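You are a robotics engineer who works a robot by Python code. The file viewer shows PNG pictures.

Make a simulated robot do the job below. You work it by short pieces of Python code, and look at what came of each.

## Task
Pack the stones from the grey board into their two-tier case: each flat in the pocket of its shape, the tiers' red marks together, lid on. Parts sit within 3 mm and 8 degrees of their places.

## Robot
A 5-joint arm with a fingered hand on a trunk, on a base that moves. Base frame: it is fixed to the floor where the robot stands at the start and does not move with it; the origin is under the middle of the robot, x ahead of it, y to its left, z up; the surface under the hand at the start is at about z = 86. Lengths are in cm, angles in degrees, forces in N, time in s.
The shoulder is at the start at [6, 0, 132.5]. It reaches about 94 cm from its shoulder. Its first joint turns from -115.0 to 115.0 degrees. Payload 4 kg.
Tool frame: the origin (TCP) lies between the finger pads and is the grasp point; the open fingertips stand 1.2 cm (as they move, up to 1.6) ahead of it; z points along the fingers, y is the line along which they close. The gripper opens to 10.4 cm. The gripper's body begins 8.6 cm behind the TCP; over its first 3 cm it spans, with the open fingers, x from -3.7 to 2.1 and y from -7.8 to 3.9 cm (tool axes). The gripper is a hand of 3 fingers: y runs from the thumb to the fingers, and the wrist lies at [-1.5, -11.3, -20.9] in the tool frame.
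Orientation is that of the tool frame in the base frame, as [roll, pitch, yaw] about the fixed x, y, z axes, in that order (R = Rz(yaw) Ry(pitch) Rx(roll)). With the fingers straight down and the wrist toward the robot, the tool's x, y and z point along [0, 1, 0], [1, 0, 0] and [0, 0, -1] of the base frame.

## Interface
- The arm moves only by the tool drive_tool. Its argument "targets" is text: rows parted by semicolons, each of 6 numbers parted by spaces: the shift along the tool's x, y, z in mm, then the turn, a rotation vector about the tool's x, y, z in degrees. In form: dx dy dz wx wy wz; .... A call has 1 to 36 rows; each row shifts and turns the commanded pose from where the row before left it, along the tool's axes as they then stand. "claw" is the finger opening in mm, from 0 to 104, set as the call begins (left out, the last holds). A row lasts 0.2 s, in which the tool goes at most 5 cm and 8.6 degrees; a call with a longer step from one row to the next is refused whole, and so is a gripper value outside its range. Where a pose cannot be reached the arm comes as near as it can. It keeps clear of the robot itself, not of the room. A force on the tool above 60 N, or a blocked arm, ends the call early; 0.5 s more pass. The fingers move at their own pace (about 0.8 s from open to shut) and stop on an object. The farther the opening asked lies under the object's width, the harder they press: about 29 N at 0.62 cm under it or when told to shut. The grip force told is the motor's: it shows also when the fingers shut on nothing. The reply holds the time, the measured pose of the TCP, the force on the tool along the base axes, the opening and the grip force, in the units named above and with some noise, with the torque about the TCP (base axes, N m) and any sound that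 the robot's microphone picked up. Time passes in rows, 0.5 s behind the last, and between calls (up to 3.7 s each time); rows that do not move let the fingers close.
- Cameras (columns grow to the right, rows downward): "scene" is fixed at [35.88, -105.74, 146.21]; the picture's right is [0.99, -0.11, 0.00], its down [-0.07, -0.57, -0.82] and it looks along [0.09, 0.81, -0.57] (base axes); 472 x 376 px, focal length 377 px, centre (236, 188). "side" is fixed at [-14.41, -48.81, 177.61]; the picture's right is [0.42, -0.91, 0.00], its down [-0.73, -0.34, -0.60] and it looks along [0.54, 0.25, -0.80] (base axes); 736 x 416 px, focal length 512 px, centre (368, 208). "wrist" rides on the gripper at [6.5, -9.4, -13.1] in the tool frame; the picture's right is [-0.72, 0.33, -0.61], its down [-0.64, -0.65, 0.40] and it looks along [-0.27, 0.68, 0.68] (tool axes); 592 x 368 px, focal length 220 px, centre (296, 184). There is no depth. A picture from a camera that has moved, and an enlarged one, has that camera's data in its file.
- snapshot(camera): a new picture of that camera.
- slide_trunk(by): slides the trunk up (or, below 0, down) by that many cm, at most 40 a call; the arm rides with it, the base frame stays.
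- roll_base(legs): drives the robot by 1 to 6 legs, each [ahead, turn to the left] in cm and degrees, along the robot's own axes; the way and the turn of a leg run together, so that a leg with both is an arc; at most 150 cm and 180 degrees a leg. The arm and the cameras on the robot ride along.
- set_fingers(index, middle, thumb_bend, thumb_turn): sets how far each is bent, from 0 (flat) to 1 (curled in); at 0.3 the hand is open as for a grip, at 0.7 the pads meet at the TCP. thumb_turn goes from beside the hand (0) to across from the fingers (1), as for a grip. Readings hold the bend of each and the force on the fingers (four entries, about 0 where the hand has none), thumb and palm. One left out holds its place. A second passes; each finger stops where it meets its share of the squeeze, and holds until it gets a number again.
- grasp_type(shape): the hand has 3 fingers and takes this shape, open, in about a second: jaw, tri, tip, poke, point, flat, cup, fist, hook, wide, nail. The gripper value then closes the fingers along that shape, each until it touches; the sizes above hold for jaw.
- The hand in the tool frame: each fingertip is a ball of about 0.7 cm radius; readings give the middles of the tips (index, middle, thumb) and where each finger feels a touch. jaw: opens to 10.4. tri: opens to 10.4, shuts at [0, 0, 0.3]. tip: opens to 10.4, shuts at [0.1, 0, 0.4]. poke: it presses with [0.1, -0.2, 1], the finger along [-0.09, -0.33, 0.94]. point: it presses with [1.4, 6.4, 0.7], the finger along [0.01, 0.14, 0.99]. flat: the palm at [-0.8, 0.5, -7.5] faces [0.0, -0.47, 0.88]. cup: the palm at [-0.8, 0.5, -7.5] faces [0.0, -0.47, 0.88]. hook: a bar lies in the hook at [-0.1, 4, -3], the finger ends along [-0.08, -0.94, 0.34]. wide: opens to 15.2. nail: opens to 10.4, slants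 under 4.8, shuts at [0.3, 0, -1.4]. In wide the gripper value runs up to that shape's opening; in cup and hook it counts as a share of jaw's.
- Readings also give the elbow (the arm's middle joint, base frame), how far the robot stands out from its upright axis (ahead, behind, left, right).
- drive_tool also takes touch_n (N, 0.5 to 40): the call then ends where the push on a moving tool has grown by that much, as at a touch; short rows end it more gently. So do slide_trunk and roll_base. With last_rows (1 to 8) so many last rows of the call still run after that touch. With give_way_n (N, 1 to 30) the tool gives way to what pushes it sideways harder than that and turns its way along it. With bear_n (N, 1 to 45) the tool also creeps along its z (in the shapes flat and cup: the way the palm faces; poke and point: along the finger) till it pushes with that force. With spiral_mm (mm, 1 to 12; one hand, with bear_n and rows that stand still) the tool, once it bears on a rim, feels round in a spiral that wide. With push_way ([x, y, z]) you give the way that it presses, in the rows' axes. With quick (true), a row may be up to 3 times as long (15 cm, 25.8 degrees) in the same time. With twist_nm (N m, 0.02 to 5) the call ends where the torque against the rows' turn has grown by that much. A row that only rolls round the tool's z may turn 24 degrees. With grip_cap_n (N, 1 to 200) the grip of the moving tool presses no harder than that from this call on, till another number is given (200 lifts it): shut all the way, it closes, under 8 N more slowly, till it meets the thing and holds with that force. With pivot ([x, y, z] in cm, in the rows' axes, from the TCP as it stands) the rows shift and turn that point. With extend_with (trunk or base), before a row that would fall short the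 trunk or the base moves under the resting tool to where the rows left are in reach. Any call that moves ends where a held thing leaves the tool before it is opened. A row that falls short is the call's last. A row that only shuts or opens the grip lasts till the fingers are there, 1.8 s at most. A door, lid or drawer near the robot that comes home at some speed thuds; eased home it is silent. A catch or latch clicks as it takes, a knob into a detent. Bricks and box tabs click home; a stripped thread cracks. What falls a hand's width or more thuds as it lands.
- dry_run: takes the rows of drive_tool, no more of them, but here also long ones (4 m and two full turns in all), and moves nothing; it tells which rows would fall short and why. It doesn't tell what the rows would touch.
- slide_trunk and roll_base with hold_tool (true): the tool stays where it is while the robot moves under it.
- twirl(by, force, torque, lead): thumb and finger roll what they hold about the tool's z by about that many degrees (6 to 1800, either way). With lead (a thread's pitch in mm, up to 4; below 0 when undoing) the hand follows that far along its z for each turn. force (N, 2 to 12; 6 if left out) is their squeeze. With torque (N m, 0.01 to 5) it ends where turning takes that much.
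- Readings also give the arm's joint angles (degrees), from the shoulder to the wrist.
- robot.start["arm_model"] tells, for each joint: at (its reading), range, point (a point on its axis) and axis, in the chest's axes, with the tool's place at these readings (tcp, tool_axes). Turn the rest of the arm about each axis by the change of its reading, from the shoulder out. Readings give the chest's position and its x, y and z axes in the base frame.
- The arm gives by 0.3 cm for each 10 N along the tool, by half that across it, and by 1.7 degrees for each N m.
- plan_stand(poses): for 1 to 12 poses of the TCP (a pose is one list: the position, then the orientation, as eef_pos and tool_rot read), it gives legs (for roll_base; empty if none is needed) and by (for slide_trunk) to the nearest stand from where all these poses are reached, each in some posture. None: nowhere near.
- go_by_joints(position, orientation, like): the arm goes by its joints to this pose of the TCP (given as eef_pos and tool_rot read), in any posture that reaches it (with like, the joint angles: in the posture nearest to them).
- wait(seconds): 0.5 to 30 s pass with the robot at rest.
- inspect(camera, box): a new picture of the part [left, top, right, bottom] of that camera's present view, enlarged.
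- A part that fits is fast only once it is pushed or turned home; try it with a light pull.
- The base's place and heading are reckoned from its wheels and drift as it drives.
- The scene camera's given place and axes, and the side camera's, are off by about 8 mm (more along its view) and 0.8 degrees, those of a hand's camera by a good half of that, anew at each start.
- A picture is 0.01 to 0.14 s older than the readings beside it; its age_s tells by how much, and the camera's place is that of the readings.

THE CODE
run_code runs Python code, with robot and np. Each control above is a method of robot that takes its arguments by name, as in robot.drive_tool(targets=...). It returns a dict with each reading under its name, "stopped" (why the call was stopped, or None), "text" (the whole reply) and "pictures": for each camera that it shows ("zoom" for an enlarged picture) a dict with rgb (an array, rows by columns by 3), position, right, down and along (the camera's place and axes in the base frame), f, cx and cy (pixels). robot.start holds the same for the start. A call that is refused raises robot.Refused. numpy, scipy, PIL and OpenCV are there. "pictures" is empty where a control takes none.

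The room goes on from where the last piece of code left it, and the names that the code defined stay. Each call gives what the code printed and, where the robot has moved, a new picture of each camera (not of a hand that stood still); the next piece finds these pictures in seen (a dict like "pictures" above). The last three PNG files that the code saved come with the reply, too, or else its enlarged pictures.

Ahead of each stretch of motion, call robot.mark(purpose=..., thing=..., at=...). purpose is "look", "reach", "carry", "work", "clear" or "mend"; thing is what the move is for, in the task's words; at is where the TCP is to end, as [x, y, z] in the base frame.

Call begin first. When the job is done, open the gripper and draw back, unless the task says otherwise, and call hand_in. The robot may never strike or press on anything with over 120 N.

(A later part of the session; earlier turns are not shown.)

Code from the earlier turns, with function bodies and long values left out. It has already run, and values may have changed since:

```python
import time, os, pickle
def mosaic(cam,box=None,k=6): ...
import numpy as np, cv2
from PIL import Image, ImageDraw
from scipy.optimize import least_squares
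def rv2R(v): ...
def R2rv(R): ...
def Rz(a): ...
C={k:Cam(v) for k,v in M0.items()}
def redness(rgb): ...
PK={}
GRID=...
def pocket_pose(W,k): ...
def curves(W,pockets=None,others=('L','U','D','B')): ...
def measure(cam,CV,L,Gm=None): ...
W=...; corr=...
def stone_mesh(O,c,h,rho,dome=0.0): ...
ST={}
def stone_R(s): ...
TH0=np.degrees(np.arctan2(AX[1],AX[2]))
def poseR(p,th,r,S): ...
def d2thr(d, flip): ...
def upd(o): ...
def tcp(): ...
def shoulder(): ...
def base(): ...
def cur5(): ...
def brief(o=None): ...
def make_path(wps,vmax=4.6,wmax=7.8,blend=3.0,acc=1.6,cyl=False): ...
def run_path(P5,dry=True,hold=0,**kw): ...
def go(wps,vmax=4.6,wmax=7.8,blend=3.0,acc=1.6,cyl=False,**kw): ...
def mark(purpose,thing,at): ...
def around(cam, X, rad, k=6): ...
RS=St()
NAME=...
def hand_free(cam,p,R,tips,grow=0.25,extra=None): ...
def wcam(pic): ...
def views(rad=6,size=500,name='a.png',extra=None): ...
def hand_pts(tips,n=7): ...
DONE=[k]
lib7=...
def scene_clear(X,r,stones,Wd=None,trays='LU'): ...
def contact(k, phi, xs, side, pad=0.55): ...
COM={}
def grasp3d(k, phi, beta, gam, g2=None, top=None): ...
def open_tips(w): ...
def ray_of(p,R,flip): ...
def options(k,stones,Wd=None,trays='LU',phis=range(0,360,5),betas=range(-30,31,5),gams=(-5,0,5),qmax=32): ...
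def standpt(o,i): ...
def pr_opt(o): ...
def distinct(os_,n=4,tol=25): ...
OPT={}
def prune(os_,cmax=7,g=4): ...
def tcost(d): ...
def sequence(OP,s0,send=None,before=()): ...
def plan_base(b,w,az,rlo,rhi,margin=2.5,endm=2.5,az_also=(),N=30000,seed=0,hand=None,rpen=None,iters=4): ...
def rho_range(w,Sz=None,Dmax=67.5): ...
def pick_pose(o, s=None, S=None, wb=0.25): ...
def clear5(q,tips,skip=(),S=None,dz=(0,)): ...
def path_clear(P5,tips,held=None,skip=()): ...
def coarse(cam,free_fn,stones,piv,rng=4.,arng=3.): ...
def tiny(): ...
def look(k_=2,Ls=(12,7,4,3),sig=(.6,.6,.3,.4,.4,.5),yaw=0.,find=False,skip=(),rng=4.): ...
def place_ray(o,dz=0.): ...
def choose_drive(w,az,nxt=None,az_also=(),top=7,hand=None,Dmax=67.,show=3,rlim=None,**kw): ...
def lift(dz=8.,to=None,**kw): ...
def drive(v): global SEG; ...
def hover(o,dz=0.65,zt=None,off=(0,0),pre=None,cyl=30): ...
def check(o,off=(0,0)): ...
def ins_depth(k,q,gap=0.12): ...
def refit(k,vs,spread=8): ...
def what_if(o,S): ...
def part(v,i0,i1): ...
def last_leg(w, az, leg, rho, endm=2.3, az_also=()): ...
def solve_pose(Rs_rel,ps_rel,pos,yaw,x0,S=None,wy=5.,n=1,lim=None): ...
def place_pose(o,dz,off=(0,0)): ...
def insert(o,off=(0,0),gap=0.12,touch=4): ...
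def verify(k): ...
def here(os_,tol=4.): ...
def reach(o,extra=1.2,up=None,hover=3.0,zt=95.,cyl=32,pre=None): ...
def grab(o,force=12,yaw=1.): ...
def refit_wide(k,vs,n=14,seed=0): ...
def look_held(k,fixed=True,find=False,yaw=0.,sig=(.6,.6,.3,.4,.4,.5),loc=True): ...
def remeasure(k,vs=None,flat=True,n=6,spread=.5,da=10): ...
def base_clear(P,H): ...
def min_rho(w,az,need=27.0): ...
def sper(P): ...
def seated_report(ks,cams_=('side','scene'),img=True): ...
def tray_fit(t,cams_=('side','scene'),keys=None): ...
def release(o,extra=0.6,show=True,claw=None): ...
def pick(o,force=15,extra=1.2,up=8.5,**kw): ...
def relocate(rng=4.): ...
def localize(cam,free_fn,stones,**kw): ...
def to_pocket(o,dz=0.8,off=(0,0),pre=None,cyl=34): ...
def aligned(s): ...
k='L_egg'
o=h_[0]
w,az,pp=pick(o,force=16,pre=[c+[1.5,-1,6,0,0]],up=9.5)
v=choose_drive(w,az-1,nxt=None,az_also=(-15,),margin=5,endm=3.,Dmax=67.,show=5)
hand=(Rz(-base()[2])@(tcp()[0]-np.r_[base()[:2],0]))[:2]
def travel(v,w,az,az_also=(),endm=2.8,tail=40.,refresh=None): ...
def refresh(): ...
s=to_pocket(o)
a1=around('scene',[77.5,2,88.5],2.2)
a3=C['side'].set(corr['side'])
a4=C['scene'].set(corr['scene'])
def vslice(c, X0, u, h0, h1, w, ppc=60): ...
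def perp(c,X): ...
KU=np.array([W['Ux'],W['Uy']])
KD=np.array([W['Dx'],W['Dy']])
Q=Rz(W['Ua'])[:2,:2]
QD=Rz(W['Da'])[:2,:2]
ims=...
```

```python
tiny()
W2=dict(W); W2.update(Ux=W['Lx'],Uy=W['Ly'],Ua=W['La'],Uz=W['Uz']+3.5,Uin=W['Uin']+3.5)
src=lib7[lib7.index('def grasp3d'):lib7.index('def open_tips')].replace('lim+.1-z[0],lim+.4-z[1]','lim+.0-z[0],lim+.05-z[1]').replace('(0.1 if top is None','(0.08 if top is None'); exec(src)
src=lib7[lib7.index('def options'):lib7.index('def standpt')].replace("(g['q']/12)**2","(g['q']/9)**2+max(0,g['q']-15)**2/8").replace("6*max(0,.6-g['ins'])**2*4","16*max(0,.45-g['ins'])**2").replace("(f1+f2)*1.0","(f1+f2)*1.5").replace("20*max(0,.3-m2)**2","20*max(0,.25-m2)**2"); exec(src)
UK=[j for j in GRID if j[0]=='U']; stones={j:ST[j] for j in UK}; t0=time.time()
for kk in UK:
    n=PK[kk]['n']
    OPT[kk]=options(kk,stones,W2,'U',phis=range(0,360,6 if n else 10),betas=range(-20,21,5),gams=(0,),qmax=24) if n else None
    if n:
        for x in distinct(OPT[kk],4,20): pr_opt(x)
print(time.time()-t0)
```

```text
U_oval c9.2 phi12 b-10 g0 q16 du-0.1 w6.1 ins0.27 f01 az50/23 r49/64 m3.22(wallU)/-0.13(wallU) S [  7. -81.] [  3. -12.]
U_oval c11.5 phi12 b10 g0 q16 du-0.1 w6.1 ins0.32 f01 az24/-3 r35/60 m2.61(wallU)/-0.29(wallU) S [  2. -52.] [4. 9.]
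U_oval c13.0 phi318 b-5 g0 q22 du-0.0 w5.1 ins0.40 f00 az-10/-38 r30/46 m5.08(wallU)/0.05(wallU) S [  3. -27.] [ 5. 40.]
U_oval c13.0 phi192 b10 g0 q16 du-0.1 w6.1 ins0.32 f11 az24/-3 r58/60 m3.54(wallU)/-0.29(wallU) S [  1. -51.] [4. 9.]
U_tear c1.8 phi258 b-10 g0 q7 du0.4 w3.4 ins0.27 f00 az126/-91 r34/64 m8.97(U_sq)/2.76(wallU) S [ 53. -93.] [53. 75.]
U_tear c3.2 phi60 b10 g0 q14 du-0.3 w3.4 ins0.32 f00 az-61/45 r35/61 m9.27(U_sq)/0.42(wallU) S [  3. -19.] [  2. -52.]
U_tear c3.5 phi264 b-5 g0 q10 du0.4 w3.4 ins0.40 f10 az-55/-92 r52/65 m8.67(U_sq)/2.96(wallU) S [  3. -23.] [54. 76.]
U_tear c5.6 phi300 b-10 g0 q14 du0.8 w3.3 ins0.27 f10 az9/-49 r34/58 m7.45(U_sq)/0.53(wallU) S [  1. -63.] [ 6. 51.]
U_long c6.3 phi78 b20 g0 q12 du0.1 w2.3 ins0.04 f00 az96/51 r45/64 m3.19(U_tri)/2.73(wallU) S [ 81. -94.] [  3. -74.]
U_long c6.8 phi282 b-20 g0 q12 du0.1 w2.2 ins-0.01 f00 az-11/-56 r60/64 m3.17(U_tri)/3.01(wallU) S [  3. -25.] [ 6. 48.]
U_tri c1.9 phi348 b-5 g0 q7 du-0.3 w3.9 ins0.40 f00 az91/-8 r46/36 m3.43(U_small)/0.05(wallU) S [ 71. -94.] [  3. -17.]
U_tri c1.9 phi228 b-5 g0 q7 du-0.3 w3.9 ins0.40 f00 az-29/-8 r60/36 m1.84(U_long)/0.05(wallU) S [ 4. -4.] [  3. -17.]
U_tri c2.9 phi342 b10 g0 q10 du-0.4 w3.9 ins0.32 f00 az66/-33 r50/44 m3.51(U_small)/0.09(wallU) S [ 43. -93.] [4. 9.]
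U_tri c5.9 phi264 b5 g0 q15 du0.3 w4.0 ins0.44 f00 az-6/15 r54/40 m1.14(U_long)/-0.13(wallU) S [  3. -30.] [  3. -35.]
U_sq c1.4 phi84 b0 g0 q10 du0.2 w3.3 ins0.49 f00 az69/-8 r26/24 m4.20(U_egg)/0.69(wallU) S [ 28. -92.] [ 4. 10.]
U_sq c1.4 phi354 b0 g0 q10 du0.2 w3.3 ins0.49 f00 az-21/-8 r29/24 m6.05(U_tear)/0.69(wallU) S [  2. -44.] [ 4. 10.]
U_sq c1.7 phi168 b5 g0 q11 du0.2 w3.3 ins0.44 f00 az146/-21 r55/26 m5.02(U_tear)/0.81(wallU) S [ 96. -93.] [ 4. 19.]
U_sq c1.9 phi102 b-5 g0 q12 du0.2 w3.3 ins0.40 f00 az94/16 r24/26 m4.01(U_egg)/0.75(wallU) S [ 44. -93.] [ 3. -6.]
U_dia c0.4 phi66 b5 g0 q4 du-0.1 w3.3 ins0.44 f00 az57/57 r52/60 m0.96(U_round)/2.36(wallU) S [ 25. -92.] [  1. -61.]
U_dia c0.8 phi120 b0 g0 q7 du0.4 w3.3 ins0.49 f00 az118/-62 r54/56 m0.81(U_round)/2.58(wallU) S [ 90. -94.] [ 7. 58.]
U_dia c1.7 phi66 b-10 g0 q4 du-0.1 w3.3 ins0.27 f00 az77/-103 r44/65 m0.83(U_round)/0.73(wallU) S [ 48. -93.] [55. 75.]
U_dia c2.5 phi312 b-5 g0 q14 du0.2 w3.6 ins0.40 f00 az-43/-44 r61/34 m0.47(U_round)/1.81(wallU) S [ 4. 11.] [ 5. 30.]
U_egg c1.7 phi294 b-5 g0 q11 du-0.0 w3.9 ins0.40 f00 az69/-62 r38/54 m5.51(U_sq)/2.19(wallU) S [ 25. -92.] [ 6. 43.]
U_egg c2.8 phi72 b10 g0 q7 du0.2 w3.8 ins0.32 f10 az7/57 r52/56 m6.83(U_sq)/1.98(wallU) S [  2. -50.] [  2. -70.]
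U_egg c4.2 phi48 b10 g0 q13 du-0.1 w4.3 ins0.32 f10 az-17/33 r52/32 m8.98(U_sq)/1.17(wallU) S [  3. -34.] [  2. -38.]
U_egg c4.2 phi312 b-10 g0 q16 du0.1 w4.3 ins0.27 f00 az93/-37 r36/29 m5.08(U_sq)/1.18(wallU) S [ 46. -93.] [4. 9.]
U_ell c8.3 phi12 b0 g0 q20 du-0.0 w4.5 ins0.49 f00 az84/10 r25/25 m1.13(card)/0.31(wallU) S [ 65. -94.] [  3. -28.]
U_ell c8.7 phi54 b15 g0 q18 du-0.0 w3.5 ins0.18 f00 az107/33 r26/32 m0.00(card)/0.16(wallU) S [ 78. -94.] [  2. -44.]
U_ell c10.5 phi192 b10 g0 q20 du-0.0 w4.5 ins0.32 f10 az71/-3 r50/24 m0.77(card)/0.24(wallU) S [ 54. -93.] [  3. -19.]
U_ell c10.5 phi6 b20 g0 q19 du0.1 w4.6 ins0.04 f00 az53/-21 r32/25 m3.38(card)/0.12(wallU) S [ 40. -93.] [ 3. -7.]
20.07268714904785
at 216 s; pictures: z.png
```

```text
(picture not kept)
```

```python
tiny()
lib12=r'''
def grasp2d(k,phi,cb=1.0):
    ey=np.array([np.cos(np.radians(phi)),np.sin(np.radians(phi))]); ex=np.array([-ey[1],ey[0]]); best=None; u0=COM[k]@ex
    us=np.arange(-.75,.91,.05); D=[]
    for du in us:
        u=u0+du; D.append(contact(k,phi,u,-1)+contact(k,phi,u+.6*cb,1)+contact(k,phi,u-1.1*cb,1))
    D=np.array(D); qq=np.maximum.reduce([np.abs(D[:,1]),np.abs(.65*D[:,3]+.35*D[:,5]),.4*np.abs(D[:,3]),.4*np.abs(D[:,5])])
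    for i in range(3,len(us)-3):
        q=.5*qq[i]+.5*max(qq[i-3],qq[i+3]); c=q+10*abs(us[i]-.05)+15*max(0,abs(D[i,2]-D[i,4])-.6)
        if best is None or c<best['c']: best=dict(c=c,q=q,u=u0+us[i],du=us[i],yt=D[i,0],yi=D[i,2],ym=D[i,4],d=(D[i,1],D[i,3],D[i,5]),ex=ex,ey=ey)
    return best
def options(k,stones,Wd=None,trays='U',phis=range(0,360,6),betas=range(-20,21,5),gams=(0,4),taus=((0,0),(5,0),(10,0),(15,0),(-5,0),(0,5),(0,-5)),qmax=22,flips=((0,0),(1,0),(0,1))):
    Wd=Wd or W; s=ST[k]; pc,pa=pocket_pose(Wd,k); n=PK[k]['n']; out=[]; others={j:v for j,v in stones.items() if j!=k}
    V=stone_mesh(PK[k]['O'],s['c'],s['h'],s['rho']); V=V[V[:,2]<-s['h']/2+.01]; low=np.array([0,0,-s['h']/2+.3])
    for phi in phis:
        g2=grasp2d(k,phi,.97)
        if g2['q']>qmax: continue
        for beta in betas:
            for gam in gams:
                g=grasp3d(k,phi,beta,gam,g2)
                if g['w']>8.6 or g['z'].min()<0.85: continue
                Rs=stone_R(s); p1=s['p']+Rs@g['pg']; R1=Rs@g['Rg']; c1=None
                for f1 in(0,1):
                    w1,az1=ray_of(p1,R1,f1); r1=min_rho(w1,az1)
                    if r1>67 or abs(d2thr(R1.T@[0,0,-1.],f1)[1])>169: continue
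                    for j in range(max(n,1)):
                        for ta,tb in taus:
                            R2=Rz(pa+j*360/max(n,1))@rv2R(-ta*np.r_[-g2['ex'],0]*1.0+tb*np.r_[g2['ey'],0]); Rr=R2@g['Rg']; c2=None
                            p2=R2@(g['pg']-low); zt=(p2+g['tips']@Rr.T)[:,2]-[.8,.8,.95]; zb=((V-low)@R2.T)[:,2]
                            dz=max(-zt.min(),-.7-zb.min()); p2=pc+p2+[0,0,dz]; eng=-(zb.min()+dz); high=zb.max()+dz
                            for f2 in(0,1):
                                if (f1,f2) not in flips: continue
                                w2,az2=ray_of(p2,Rr,f2); r2=min_rho(w2,az2)
                                if r2>67 or abs(d2thr(Rr.T@[0,0,-1.],f2)[1])>169: continue
                                if c1 is None:
                                    P,r=hand_pts(open_tips(g['w']+1.0)); c1=scene_clear(p1+P@R1.T,r,others,Wd,trays)
                                if c2 is None:
                                    P,r=hand_pts(g['tips']+np.array([[0,.15,0],[0,.15,0],[0,-.15,0]])); c2=scene_clear(p2+P@Rr.T,r,others,Wd,trays)
                                m1=min(c1.values(),default=9); m2=min(c2.values(),default=9)
                                cost=(g['q']/10)**2+max(0,g['q']-16)**2/6+(beta/16)**2+(gam/7)**2+2*(g['du']-.05)**2+14*max(0,.4-eng)**2+3*max(0,high+.2)**2+(ta/12)**2+(tb/8)**2+(f1+f2)*1.5+14*max(0,.5-m1)**2+30*max(0,.25-m2)**2+.12*max(0,r1-62)**2+.12*max(0,r2-62)**2
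                                out.append(dict(g,f1=f1,f2=f2,j=j,w1=w1,az1=az1,r1=r1,w2=w2,az2=az2,r2=r2,m1=m1,m2=m2,o1=min(c1,key=c1.get) if c1 else '',o2=min(c2,key=c2.get),cost=cost,ta=ta,tb=tb,ins=eng,high=high,R2=R2))
    return sorted(out,key=lambda o:o['cost'])
def pr_opt(o): print('%s c%.1f phi%d b%d g%d t%d,%d q%.0f du%.1f w%.1f in%.2f hi%.2f f%d%d az%.0f/%.0f r%.0f/%.0f m%.2f(%s)/%.2f(%s)'%(o['k'],o['cost'],o['phi'],o['beta'],o['gam'],o['ta'],o['tb'],o['q'],o['du'],o['w'],o['ins'],o['high'],o['f1'],o['f2'],o['az1'],o['az2'],o['r1'],o['r2'],o['m1'],o['o1'],o['m2'],o['o2']),standpt(o,1).round(0),standpt(o,2).round(0))
'''
open('lib12.py','w').write(lib12); exec(lib12)
g2=grasp2d('U_oval',270); print((rv2R(-10*np.r_[-g2['ex'],0])@np.r_[-g2['ey'],0]))
```

```text
[0.   0.98 0.17]
at 216 s; pictures: z.png
```

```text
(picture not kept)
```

```python
tiny(); t0=time.time()
for kk in UK:
    n=PK[kk]['n']
    if n:
        OPT[kk]=options(kk,stones,W2,'U',betas=range(-18,19,6))
        for x in distinct(OPT[kk],3,25): pr_opt(x)
print(time.time()-t0)
```

```text
U_oval c4.3 phi6 b-6 g0 t5,0 q12 du0.1 w6.3 in0.29 hi0.22 f01 az39/13 r44/60 m3.47(wallU)/0.12(wallU) [  2. -70.] [ 4. -3.]
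U_oval c4.8 phi354 b6 g0 t5,0 q15 du0.2 w6.3 in0.33 hi0.18 f01 az11/-17 r32/60 m3.78(wallU)/0.15(wallU) [  2. -42.] [ 5. 21.]
U_oval c6.0 phi90 b0 g0 t10,0 q4 du0.1 w3.8 in0.30 hi0.27 f00 az115/-92 r57/62 m1.57(wallU)/-0.13(wallU) [ 74. -94.] [54. 76.]
U_tear c1.6 phi264 b-6 g0 t-5,0 q6 du0.6 w3.4 in0.32 hi-0.07 f00 az127/-91 r34/63 m8.87(U_sq)/2.75(wallU) [ 53. -93.] [53. 76.]
U_tear c1.8 phi60 b6 g0 t0,-5 q10 du-0.3 w3.4 in0.59 hi-0.20 f00 az-56/43 r28/60 m9.28(U_sq)/0.53(wallU) [  3. -27.] [  2. -50.]
U_tear c3.1 phi264 b-6 g0 t-5,0 q6 du0.6 w3.4 in0.32 hi-0.07 f10 az-53/-91 r50/63 m8.87(U_sq)/2.75(wallU) [  3. -26.] [53. 76.]
U_long c3.9 phi78 b18 g0 t0,-5 q12 du0.1 w2.3 in0.28 hi0.24 f00 az98/48 r46/61 m3.33(U_tri)/2.81(wallU) [ 84. -95.] [  2. -69.]
U_long c5.3 phi288 b-12 g0 t0,5 q18 du0.1 w2.4 in0.36 hi0.15 f00 az-14/-53 r63/60 m3.20(U_tri)/2.73(wallU) [  3. -21.] [ 6. 42.]
U_long c10.4 phi6 b-6 g0 t5,0 q20 du0.0 w6.3 in0.30 hi0.23 f01 az56/13 r54/60 m4.18(U_tri)/0.09(wallU) [ 41. -93.] [  3. -23.]
U_tri c0.6 phi0 b0 g0 t-5,0 q5 du0.0 w3.8 in0.32 hi-0.03 f00 az96/-2 r46/35 m2.82(U_small)/0.27(wallU) [ 76. -94.] [  3. -21.]
U_tri c0.6 phi240 b0 g0 t-5,0 q5 du0.0 w3.8 in0.32 hi-0.03 f00 az-24/-2 r58/35 m1.48(U_long)/0.27(wallU) [  3. -10.] [  3. -21.]
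U_tri c2.1 phi258 b-6 g0 t-5,0 q8 du0.6 w4.0 in0.32 hi-0.02 f00 az2/23 r54/40 m1.10(U_long)/0.14(wallU) [  2. -41.] [  2. -44.]
U_sq c0.6 phi84 b0 g0 t0,0 q8 du0.2 w3.3 in0.40 hi-0.40 f00 az69/-8 r26/24 m4.23(U_egg)/0.70(wallU) [ 28. -92.] [ 4. 10.]
U_sq c0.6 phi354 b0 g0 t0,0 q8 du0.2 w3.3 in0.40 hi-0.40 f00 az-21/-8 r29/24 m6.08(U_tear)/0.70(wallU) [  2. -44.] [ 4. 10.]
U_sq c0.8 phi162 b0 g0 t0,0 q9 du0.2 w3.3 in0.40 hi-0.40 f00 az147/-20 r56/26 m5.41(U_tear)/0.87(wallU) [ 98. -93.] [ 5. 18.]
U_dia c0.3 phi66 b6 g0 t0,0 q3 du-0.1 w3.3 in0.40 hi-0.40 f00 az56/56 r53/58 m0.97(U_round)/2.35(wallU) [ 23. -92.] [  1. -58.]
U_dia c0.6 phi120 b0 g0 t0,0 q7 du0.3 w3.3 in0.40 hi-0.40 f00 az118/-62 r54/55 m0.93(U_round)/2.55(wallU) [ 90. -94.] [ 7. 58.]
U_dia c1.2 phi78 b-6 g0 t-5,0 q8 du0.0 w3.3 in0.32 hi-0.07 f00 az84/-97 r44/63 m0.58(U_round)/2.01(wallU) [ 55. -93.] [47. 76.]
U_egg c1.2 phi294 b-6 g0 t0,0 q10 du-0.1 w3.9 in0.36 hi-0.36 f00 az70/-60 r37/51 m5.43(U_sq)/2.04(wallU) [ 27. -92.] [ 6. 40.]
U_egg c2.0 phi18 b6 g0 t0,0 q13 du-0.1 w4.8 in0.40 hi-0.40 f00 az139/8 r62/25 m7.39(U_oval)/0.29(wallU) [ 96. -93.] [  3. -20.]
U_egg c2.2 phi336 b0 g0 t0,0 q15 du0.3 w4.9 in0.40 hi-0.40 f00 az104/-26 r38/27 m4.83(U_oval)/0.61(wallU) [ 55. -93.] [4. 2.]
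U_ell c2.1 phi6 b0 g0 t0,0 q14 du0.1 w4.6 in0.40 hi-0.40 f00 az78/4 r26/24 m1.09(card)/0.22(wallU) [ 61. -94.] [  3. -24.]
U_ell c3.6 phi0 b12 g0 t0,-5 q15 du0.2 w4.6 in0.28 hi-0.07 f00 az56/-24 r31/26 m2.42(card)/0.21(wallU) [ 43. -93.] [ 3. -5.]
U_ell c4.5 phi186 b-12 g0 t0,-5 q14 du0.1 w4.6 in0.38 hi-0.17 f10 az93/13 r49/26 m3.14(card)/0.24(wallU) [ 67. -94.] [  2. -31.]
57.683531284332275
at 216 s; pictures: z.png
```

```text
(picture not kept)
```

```python
tiny()
OP={kk:prune(OPT[kk],cmax=5) for kk in UK if PK[kk]['n']}
seq,tot=sequence(OP,sper([3,9]),send=sper([3,-19])); print(tot)
for x in seq: pr_opt(x)
for x in distinct([x for x in OPT['U_oval'] if x['f1']+x['f2']==0 and x['az1']<30],4,8): pr_opt(x)
print(shoulder(),cur5())
```

```text
54.590106033705
U_dia c1.0 phi60 b6 g0 t0,5 q7 du-0.0 w3.3 in0.59 hi-0.20 f00 az50/56 r56/60 m1.28(U_round)/2.42(wallU) [ 16. -90.] [  1. -60.]
U_tri c2.5 phi276 b-6 g0 t-5,0 q13 du0.4 w3.9 in0.33 hi-0.02 f00 az20/41 r60/54 m1.30(U_long)/0.24(wallU) [  1. -63.] [  1. -67.]
U_oval c4.3 phi6 b-6 g0 t5,0 q12 du0.1 w6.3 in0.29 hi0.22 f01 az39/13 r44/60 m3.47(wallU)/0.12(wallU) [  2. -70.] [ 4. -3.]
U_sq c2.4 phi300 b-12 g0 t-5,0 q12 du0.1 w3.5 in0.27 hi-0.01 f00 az-60/42 r55/38 m5.41(U_egg)/0.35(wallU) [ 4. -0.] [  3. -30.]
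U_tear c2.7 phi60 b6 g4 t0,-5 q10 du-0.3 w3.4 in0.27 hi0.12 f00 az-54/42 r28/58 m9.19(U_sq)/0.41(wallU) [  3. -29.] [  2. -47.]
U_egg c3.4 phi240 b6 g0 t0,-5 q12 du-0.0 w3.9 in0.54 hi-0.17 f01 az1/43 r28/62 m8.59(U_oval)/1.08(wallU) [  2. -47.] [  2. -48.]
U_ell c2.3 phi6 b6 g0 t0,0 q14 du0.1 w4.6 in0.40 hi-0.40 f00 az70/-4 r26/24 m1.80(card)/0.19(wallU) [ 55. -93.] [  3. -19.]
U_long c5.3 phi288 b-12 g0 t0,5 q18 du0.1 w2.4 in0.36 hi0.15 f00 az-14/-53 r63/60 m3.20(U_tri)/2.73(wallU) [  3. -21.] [ 6. 42.]
U_oval c6.0 phi294 b-6 g0 t10,0 q14 du0.0 w4.3 in0.28 hi0.40 f00 az-33/-58 r36/65 m3.53(wallU)/0.07(wallU) [ 3. -9.] [12. 66.]
U_oval c6.1 phi276 b0 g0 t10,0 q6 du0.1 w3.9 in0.30 hi0.29 f00 az-59/-86 r62/63 m2.15(wallU)/-0.12(wallU) [ 5. 29.] [47. 76.]
U_oval c7.1 phi294 b-12 g0 t10,0 q14 du0.0 w4.3 in0.12 hi0.56 f00 az-26/-48 r32/58 m3.97(wallU)/0.05(wallU) [  3. -16.] [ 6. 54.]
U_oval c7.3 phi294 b6 g0 t10,0 q14 du0.0 w4.3 in0.24 hi0.43 f00 az-49/-79 r48/64 m2.56(wallU)/-0.03(wallU) [ 4. 11.] [38. 76.]
[  5.5   47.26 120.03] [ 50.43 -11.96  89.33  38.38  15.86]
at 216 s; pictures: z.png
```

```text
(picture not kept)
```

```python
tiny()
lib13=r'''
def obj_curves(t):
    Wo=dict(W); Wo.update({t+'x':0,t+'y':0,t+'a':0,t+'z':0})
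    if t=='U': Wo['Uin']=W['Uin']-W['Uz']; return curves(Wo,[j for j in GRID if j[0]=='U' and j not in DONE],('U',))
    return curves(Wo,[],('D',))
def fit_rigid(CVo,p,R,vs,Ls=(10,6,4,3),sig=(1,1,.6,2,2,2),verbose=True):
    pt,Rt=tcp(); ms=[hand_free(c,pt,Rt,RS.tips) for c in vs]; x=np.zeros(6); sig=np.array(sig,float); Gs=[redness(c.rgb) for c in vs]
    def cv(x):
        Q=rv2R(x[3:])@R; return {k:(P@Q.T+p+x[:3],T@Q.T,N@Q.T) for k,(P,T,N) in CVo.items()}
    for L in Ls:
        CV=cv(x); ME=[{kk:tuple(a[m(v[1])] for a in v) for kk,v in measure(c,CV,L,G_).items()} for c,m,G_ in zip(vs,ms,Gs)]
        def r(x,raw=False):
            CVx=cv(x); e=[np.concatenate([((c.proj(CVx[n][0][i])-uv)*nn).sum(1) for n,(i,uv,nn) in M.items()]+[np.zeros(0)]) for c,M in zip(vs,ME)]
            if raw: return e
            e=np.concatenate(e)/max(.5,L/6); return np.r_[.5*np.sign(e)*np.sqrt(np.log1p(e**2)),x/sig]
        so=least_squares(r,x,x_scale=sig,max_nfev=20); x=so.x
    e=r(x,True); q=[(len(a),round(float(np.mean(np.abs(a)<1)),2)) for a in e]
    if verbose: print('rigid',x.round(2),q)
    return p+x[:3],rv2R(x[3:])@R,sum(n*f for n,f in q if n)
def knob_pose(t,zc,S=None):
    S=shoulder() if S is None else S; c=np.array([W[t+'x'],W[t+'y'],zc]); p=c.copy()
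    for _ in range(3): R=poseR(p,TH0,0,S)[0]; p=c-R@[-0.2,0,0.38]
    return np.r_[p,TH0,0]
'''
open('lib13.py','w').write(lib13); exec(lib13)
q=knob_pose('U',W['Uin']+0.98); c=cur5(); pq=q+[0,0,3.2,0,0]
a=c+[0,0,3.0,0,0]; mark('clear',NAME['L_egg'],a); go([a],vmax=2,acc=1.2)
P5=make_path([c+[-.5,3,7,0,0],pq+[0,-3,3,0,0],pq]); print(path_clear(P5,open_tips(3.8)))
mark('reach','upper tier',q); run_path(P5,claw=38); RS.claw=38; brief()
RS.quiet=False; cz,inl=look(yaw=1.); RS.quiet=True
seated_report(['L_oval','L_dia','L_egg']); _=tray_fit('L')
cs=around('side',[45.5,-7.4,88],19,k=4); Image.fromarray(cs.top(31,60,-27,13,89.1,18)).save('a.png')
```

```text
{}
t 220.1 stop: None | tcp [47.2  31.63 92.46] th,r [36.9  0.1] yaw_y -22.6 F [0.5, 0.2, 0.4] w 3.81 grip 0.1 ff [0.1, 0.0, 0.0, 0.1, 0.0, 0.0] base [ 1.3 43.  45. ] Sz 119.9
loc [ 0.07 -0.23 -0.1   0.13 -0.    0.03] sd [0.01 0.   0.01] n 668 inl 0.99 {}
L_oval off [ 0.03 -0.13  0.05] yaw 0.3 tilt [ 0.9 -0.5] [(35, 1.0), (34, 1.0)]
L_dia off [ 0.03 -0.1   0.12] yaw -0.5 tilt [-1.5 -0.1] [(36, 1.0), (35, 1.0)]
L_egg off [-0.1   0.12  0.01] yaw 2.3 tilt [ 1.7 -0.3] [(34, 1.0), (35, 1.0)]
tray L {'Lx': -0.0, 'Ly': 0.01, 'La': 0.03} inl 0.98
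at 220 s; pictures: scene, wrist, side, z.png, a.png
```

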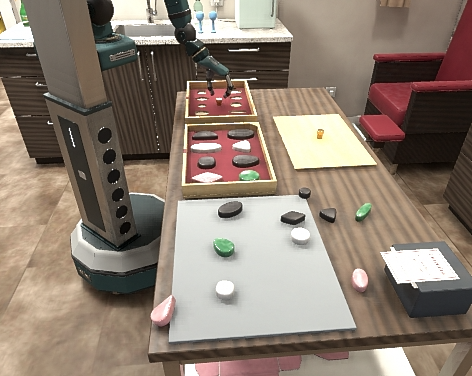

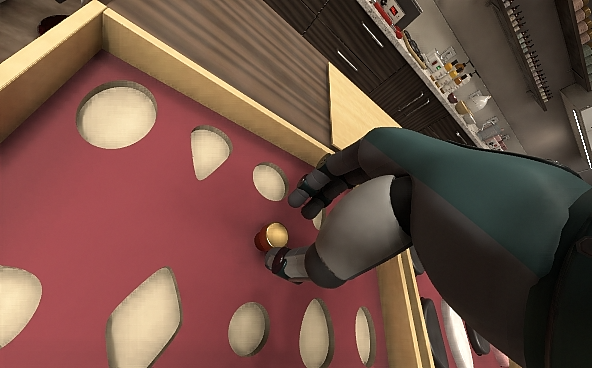

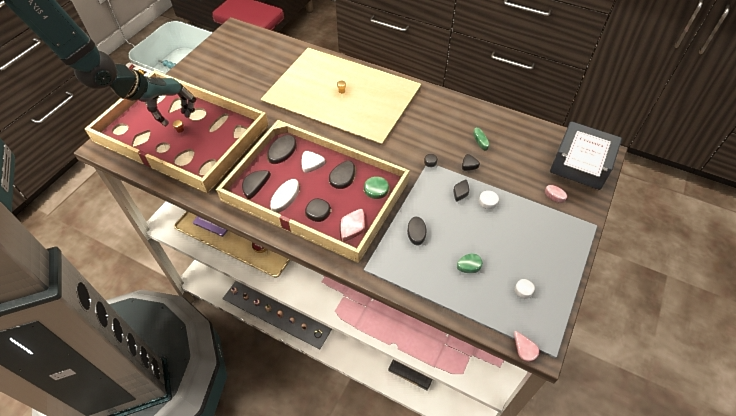

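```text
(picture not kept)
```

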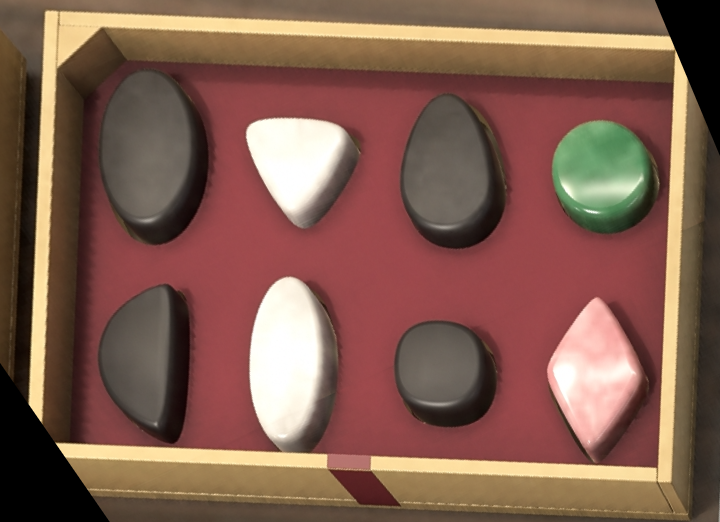

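```python
tiny(); q=knob_pose('U',W['Uin']+1.0); c=cur5(); mid=q.copy(); mid[2]=c[2]-1
r=go([mid,q],vmax=1.3,acc=.8,blend=.6); brief(); assert not r['stopped'] and max(r['finger forces'])<1.5
r=upd(robot.drive_tool(targets='0 0 0 0 0 0; 0 0 0 0 0 0; 0 0 0 0 0 0',claw=0,grip_cap_n=22)); RS.claw=0; brief(); print(RS.tips.tolist(),r.get('touch'),r.get('mean force'))
CU=obj_curves('U'); TP=np.array([W['Ux'],W['Uy'],W['Uz']]); TRo=Rz(W['Ua'])
def tray_views(c0,k_=3): return [around('side',c0,22,k=k_),around('scene',c0,22,k=k_+1)]
def pose_str(p,R): e=R2rv(R@Rz(-W['La'])); return f"p {p.round(2)} tilt {e[:2].round(2)} yaw-to-lower {e[2]:.2f}"
TP,TRo,_=fit_rigid(CU,TP,TRo,tray_views(TP)); print(pose_str(TP,TRo))
if min(r['finger forces'][4],sum(r['finger forces'][:2]))>8:
    mark('carry','upper tier',[W['Lx'],W['Ly'],W['Uin']+4.9]); z0=tcp()[0][2]
    r=go([cur5()+[0,0,2.5,0,0]],vmax=.8,acc=.4,hold=1); brief(); print(RS.tips.tolist(),r.get('touch'),r['moment'])
    vs=tray_views(TP); TP,TRo,_=fit_rigid(CU,TP+[0,0,tcp()[0][2]-z0-.1],TRo,vs,Ls=(20,14,10,6,4,3)); print(pose_str(TP,TRo))
views(4,500)
```

```text
t 221.3 stop: None | tcp [47.18 31.5  89.02] th,r [36.9  0.2] yaw_y -22.6 F [0.3, -0.1, 0.5] w 3.81 grip 0.1 ff [0.4, 0.1, 0.1, 0.1, 0.3, 0.0] base [ 1.3 42.8 45. ] Sz 119.9
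t 222.4 stop: None | tcp [47.16 31.51 89.07] th,r [36.9  0.2] yaw_y -22.6 F [0.0, -0.5, 1.0] w 1.27 grip 3.3 ff [0.8, 1.1, 0.0, 0.0, 2.5, 0.0] base [ 1.3 42.8 45. ] Sz 119.9
[[0.58, 1.43, 0.4], [-1.1, 1.17, 0.44], [-0.01, -1.62, 0.34]] [[0.27, 1.08, -0.14], [-0.68, 0.87, 0.24], [0.17, -1.67, 0.82]] [-0.25, 0.23, 0.54]
rigid [-0.01 -0.03  0.01 -0.09  0.01 -0.  ] [(814, 0.99), (804, 0.98)]
p [47.13 31.3  91.03] tilt [-0.09  0.01] yaw-to-lower -0.01
at 222 s; pictures: scene, wrist, side, z.png, a.png
```

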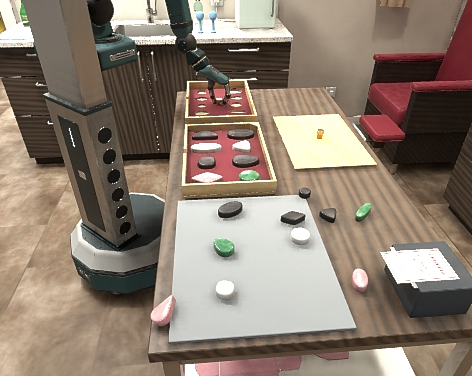

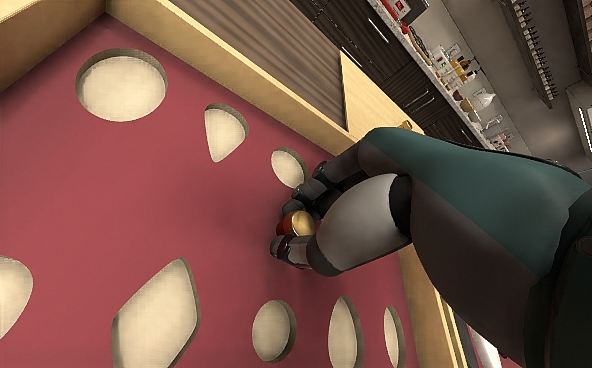

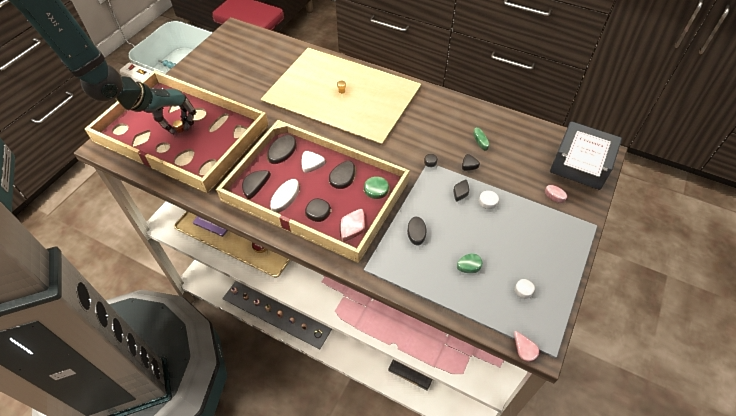

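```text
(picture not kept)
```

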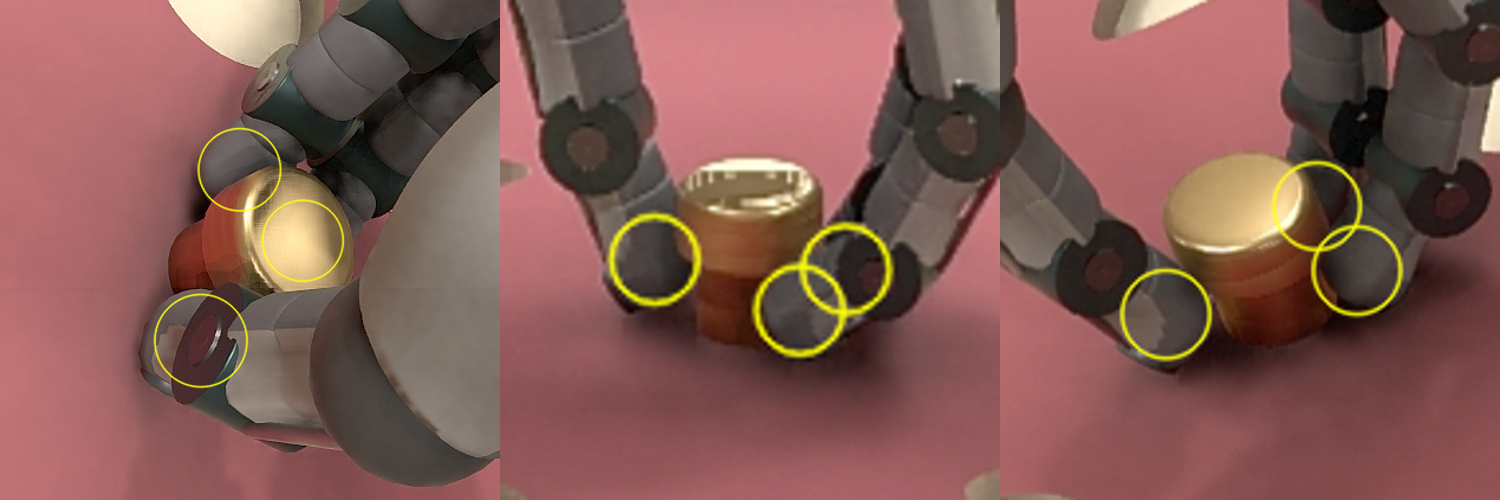

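```python
tiny(); r=go([cur5()+[0,0,.12,0,0]],vmax=.1,acc=.1,hold=3); brief(); print(RS.tips.tolist(),r.get('touch'),r.get('mean force'))
if min(r['finger forces'][4],sum(r['finger forces'][:2]))>8:
    mark('carry','upper tier',[W['Lx'],W['Ly'],W['Uin']+4.9]); z0=tcp()[0][2]
    r=go([cur5()+[0,0,2.5,0,0]],vmax=.8,acc=.4,hold=2); brief(); print(RS.tips.tolist(),r.get('touch'),r['moment'],r.get('mean force'))
    vs=tray_views(TP); TP,TRo,_=fit_rigid(CU,TP+[0,0,tcp()[0][2]-z0-.1],TRo,vs,Ls=(20,14,10,6,4,3)); print(pose_str(TP,TRo))
```

```text
t 223.8 stop: None | tcp [47.27 31.42 89.09] th,r [37.1 -0.1] yaw_y -22.4 F [-0.2, -0.2, -3.4] w 1.11 grip 22.4 ff [17.7, 9.2, 0.0, 0.1, 23.9, 0.0] base [ 1.3 42.8 45. ] Sz 119.9
[[0.49, 1.19, 0.41], [-1.14, 1.02, 0.42], [0.09, -1.34, 0.16]] [[0.43, 1.0, 0.06], [-0.81, 0.74, 1.03], [0.13, -1.09, 0.02]] [-0.29, 0.53, -3.56]
t 225.3 stop: None | tcp [47.09 31.56 91.66] th,r [37. -0.] yaw_y -22.4 F [-0.2, 0.6, -5.0] w 1.06 grip 22.1 ff [14.5, 9.2, 0.0, 0.0, 26.8, 0.0] base [ 1.4 42.8 45. ] Sz 119.9
[[0.76, 1.17, 0.25], [-1.04, 1.11, 0.41], [-0.08, -1.29, 0.18]] [[0.63, 1.0, 0.06], [-0.77, 0.81, 0.81], [0.03, -1.09, 0.2]] [0.03, 0.0, 0.0] [-0.28, -0.16, -5.78]
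rigid [ 0.18 -0.29  0.24  3.6   0.06  3.86] [(821, 0.98), (839, 0.96)]
p [47.32 31.02 93.74] tilt [3.51 0.06] yaw-to-lower 3.85
at 225 s; pictures: scene, wrist, side, z.png
```

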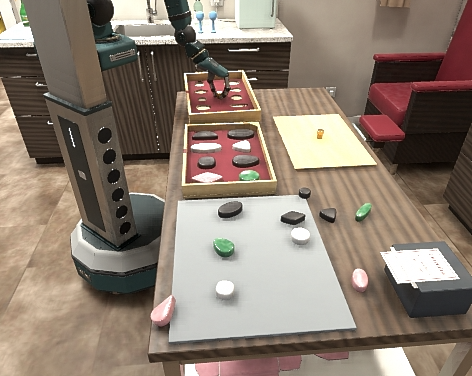

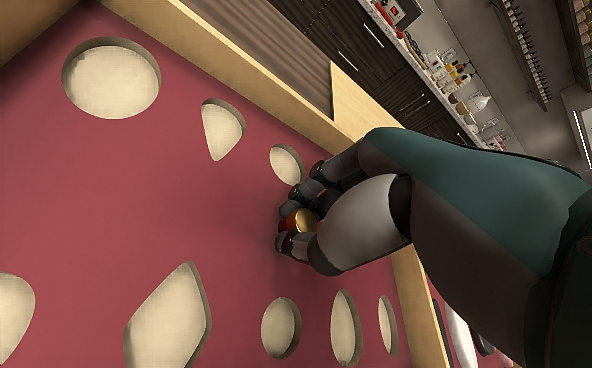

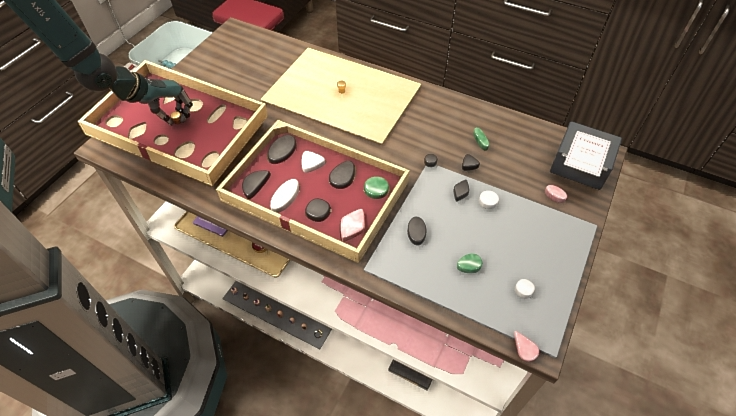

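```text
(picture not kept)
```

```python
tiny()
def set_obj(p,R):
    pt,Rt=tcp(); old=getattr(RS,'obj',None); RS.obj=dict(p=Rt.T@(p-pt),R=Rt.T@R)
    if old: print('in-hand change',(RS.obj['p']-old['p']).round(2),R2rv(Rt@RS.obj['R']@old['R'].T@Rt.T).round(2))
def obj_now():
    pt,Rt=tcp(); return pt+Rt@RS.obj['p'],Rt@RS.obj['R']
def obj_look(CVo,wide=False,sig=(.3,.3,.3,3,3,3),move=True):
    # in-hand pose from the wrist camera, world pose from the fixed ones; then the hand's place from both
    p,R=obj_now(); cz=wcam(mosaic('wrist',[0,0,592,368],k=2)); best=None
    for d in ([0,0,0],[2,0,0],[-2,0,0],[0,2,0],[0,-2,0],[0,0,2],[0,0,-2]):
        kn=p+R@[0,0,-2.]; Rn=rv2R(d)@R; t=fit_rigid(CVo,kn-Rn@[0,0,-2.],Rn,[cz],Ls=(18,10,6,4,3),sig=sig,verbose=False)
        if best is None or t[2]>best[2]: best=t
        if d==[0,0,0] and not wide: break
    p,R,sc=fit_rigid(CVo,best[0],best[1],[cz],Ls=(4,3),sig=sig); set_obj(p,R)
    vs=tray_views(p); best=None
    for d in ([0,0],[1.2,0],[-1.2,0],[0,1.2],[0,-1.2]) if wide else ([0,0],):
        t=fit_rigid(CVo,p+[d[0],d[1],0],R,vs,Ls=(22,14,8,5,3),verbose=False)
        if best is None or t[2]>best[2]: best=t
    pw,Rw,sc=fit_rigid(CVo,best[0],best[1],vs,Ls=(4,3)); e=R2rv(Rw@R.T); print('world - wrist',(pw-p).round(2),e.round(2)); print(pose_str(pw,Rw))
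    if move:
        pt,Rt=tcp(); RS.ea+=e[2]; Rt=Rz(e[2])@Rt; RS.et=pw-Rt@RS.obj['p']-Rz(RS.ea)@RS.pr; set_obj(pw,Rw); print('base',base().round(1),'clear %.1f'%base_clear(base()[:2],base()[2]))
    return pw,Rw
set_obj(TP,TRo)
r=go([cur5()+[0,0,6,0,0]],vmax=1.8,acc=.6,hold=1); brief(); print(RS.tips.tolist())
TP,TRo=obj_look(CU,wide=True,move=False)
```

```text
t 227.0 stop: None | tcp [47.13 31.57 97.69] th,r [37.  0.] yaw_y -22.4 F [-0.4, 0.2, -5.8] w 1.11 grip 21.6 ff [17.7, 9.7, 0.0, 0.1, 29.5, 0.0] base [ 1.4 42.8 45. ] Sz 119.9
[[0.76, 1.17, 0.25], [-1.04, 1.11, 0.41], [0.11, -1.19, 0.21]]
rigid [-0.  0.  0. -0. -0. -0.] [(557, 0.98)]
in-hand change [ 0.08 -0.13  0.14] [ 0.17  0.02 -4.52]
rigid [-0.  0. -0. -0. -0. -0.] [(828, 0.98), (843, 0.96)]
world - wrist [ 0.01 -0.02 -0.  ] [-0.02 -0.11 -0.05]
p [47.27 31.12 99.63] tilt [ 3.66 -0.18] yaw-to-lower -0.71
at 227 s; pictures: scene, wrist, side, z.png
```

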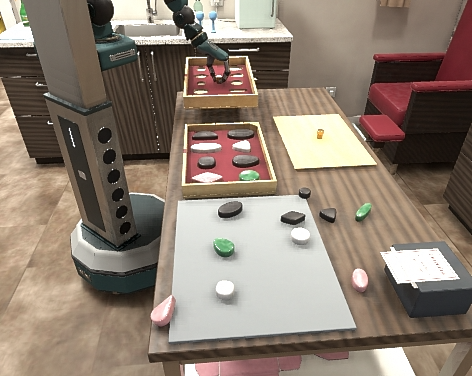

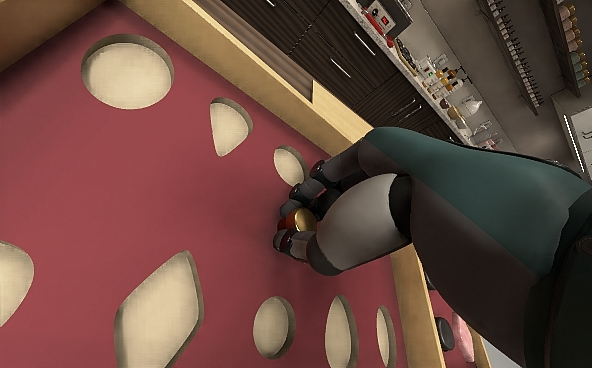

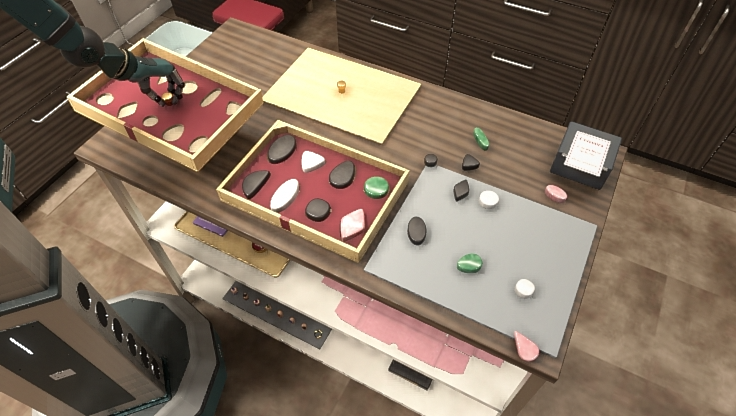

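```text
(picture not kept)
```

```python
tiny()
def quick_obj(CVo):
    p,R=obj_now(); cz=wcam(robot.snapshot(camera='wrist')['pictures']['wrist']); best=None
    for d in ([0,0,0],[0,0,3],[0,0,-3]):
        t=fit_rigid(CVo,p,rv2R(d)@R,[cz],Ls=(12,7,4,3),sig=(.3,.3,.3,3,3,3),verbose=False)
        if best is None or t[2]>best[2]: best=t
    pt,Rt=tcp(); RS.obj=dict(p=Rt.T@(best[0]-pt),R=Rt.T@best[1]); print('t',RS.o['time_s'],pose_str(best[0],best[1]),round(best[2]),RS.o['finger forces'],RS.tips[:,0])
for i in range(4): upd(robot.wait(seconds=0.5)); quick_obj(CU)
```

```text
t 227.5 p [47.28 31.14 99.61] tilt [ 3.65 -0.09] yaw-to-lower -0.69 532 [17.7, 9.6, 0.0, 0.0, 29.5, 0.0] [ 0.76 -1.04  0.11]
t 228.0 p [47.28 31.14 99.61] tilt [ 3.65 -0.1 ] yaw-to-lower -0.69 539 [17.6, 9.7, 0.0, 0.0, 29.6, 0.0] [ 0.76 -1.04  0.11]
t 228.5 p [47.28 31.14 99.61] tilt [ 3.65 -0.1 ] yaw-to-lower -0.69 538 [18.2, 10.1, 0.0, 0.0, 29.6, 0.1] [ 0.76 -1.04  0.11]
t 229.1 p [47.15 31.16 99.58] tilt [ 4.5  -0.62] yaw-to-lower -8.95 544 [22.8, 13.4, 0.0, 0.2, 34.5, 0.0] [ 0.61 -1.06  0.19]
at 229 s; pictures: scene, wrist, side, z.png
```

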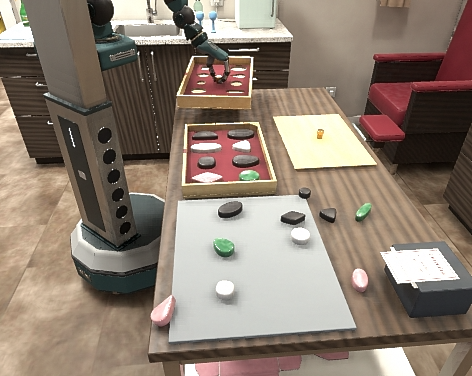

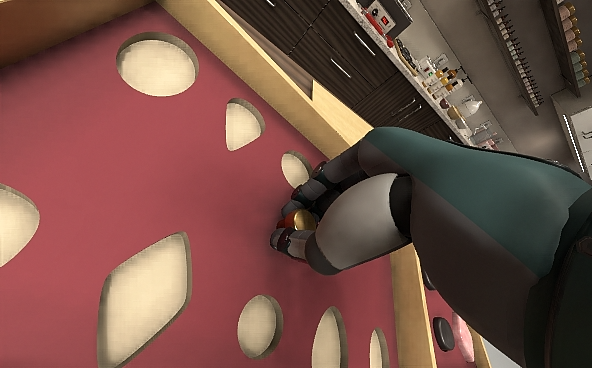

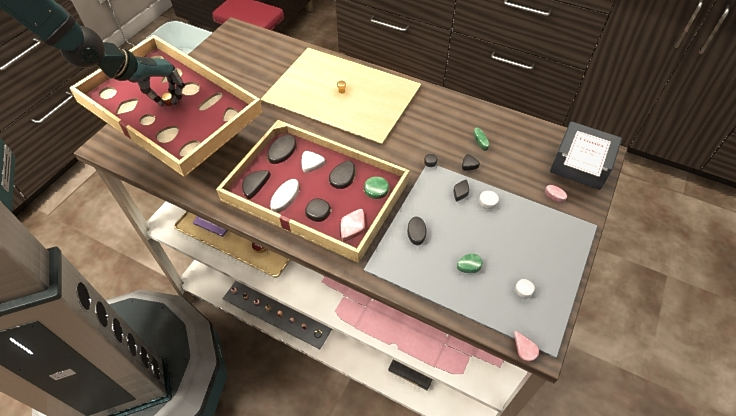

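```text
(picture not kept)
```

```python
tiny()
for i in range(6): upd(robot.wait(seconds=0.7)); quick_obj(CU)
print(RS.tips.tolist(),RS.o.get('touch'),RS.o['grip_force'],RS.o['bend']); views(3.5,500)
```

```text
t 229.8 p [47.17 31.1  99.55] tilt [ 5.24 -1.13] yaw-to-lower -5.60 540 [22.1, 12.4, 0.1, 0.0, 31.3, 0.0] [ 0.61 -1.06  0.12]
t 230.4 p [47.14 31.05 99.55] tilt [ 5.45 -1.07] yaw-to-lower -6.13 537 [20.0, 13.8, 0.0, 0.0, 32.8, 0.1] [ 0.41 -1.11  0.12]
t 231.2 p [46.99 30.92 99.56] tilt [ 4.94 -0.56] yaw-to-lower -11.33 533 [12.4, 10.1, 0.0, 0.0, 31.5, 0.0] [ 0.32 -1.11  0.08]
t 231.8 p [47.02 30.82 99.54] tilt [ 5.92 -1.35] yaw-to-lower -6.57 534 [10.9, 11.7, 0.0, 0.1, 30.5, 0.0] [ 0.56 -1.13 -0.04]
t 232.6 p [47.02 30.81 99.54] tilt [ 5.99 -1.42] yaw-to-lower -6.51 537 [11.0, 11.6, 0.0, 0.0, 30.4, 0.0] [ 0.56 -1.13 -0.14]
t 233.2 p [47.01 30.8  99.53] tilt [ 7.27 -2.35] yaw-to-lower -3.20 535 [11.4, 12.4, 0.0, 0.0, 29.9, 0.0] [ 0.73 -1.04 -0.14]
[[0.73, 0.88, 0.2], [-1.04, 1.22, 0.44], [-0.14, -1.28, 0.2]] [[0.39, 0.75, -0.14], [-0.63, 0.96, 0.77], [-0.03, -1.18, 0.23]] 22.6 [0.7, 0.66, 0.65, 1.0]
at 233 s; pictures: scene, wrist, side, z.png, a.png
```

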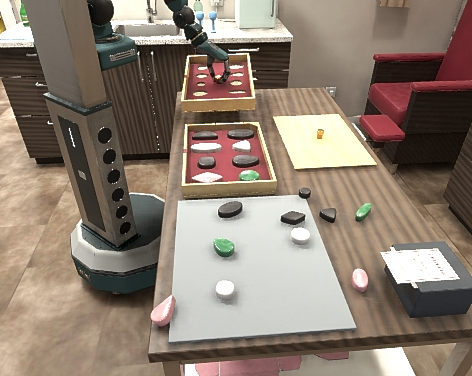

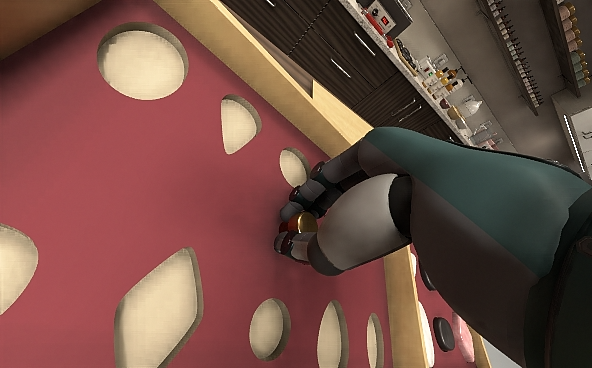

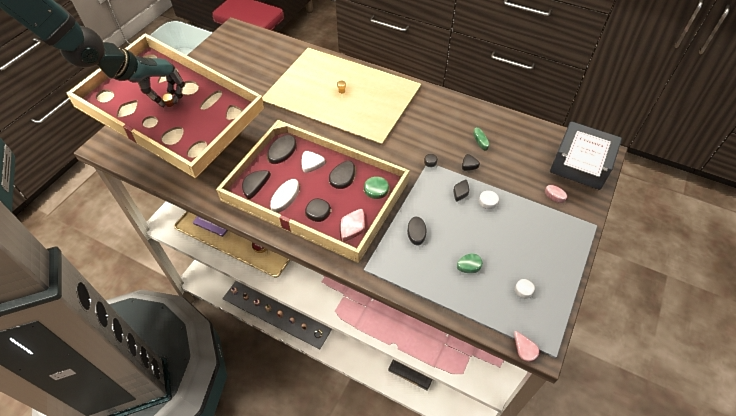

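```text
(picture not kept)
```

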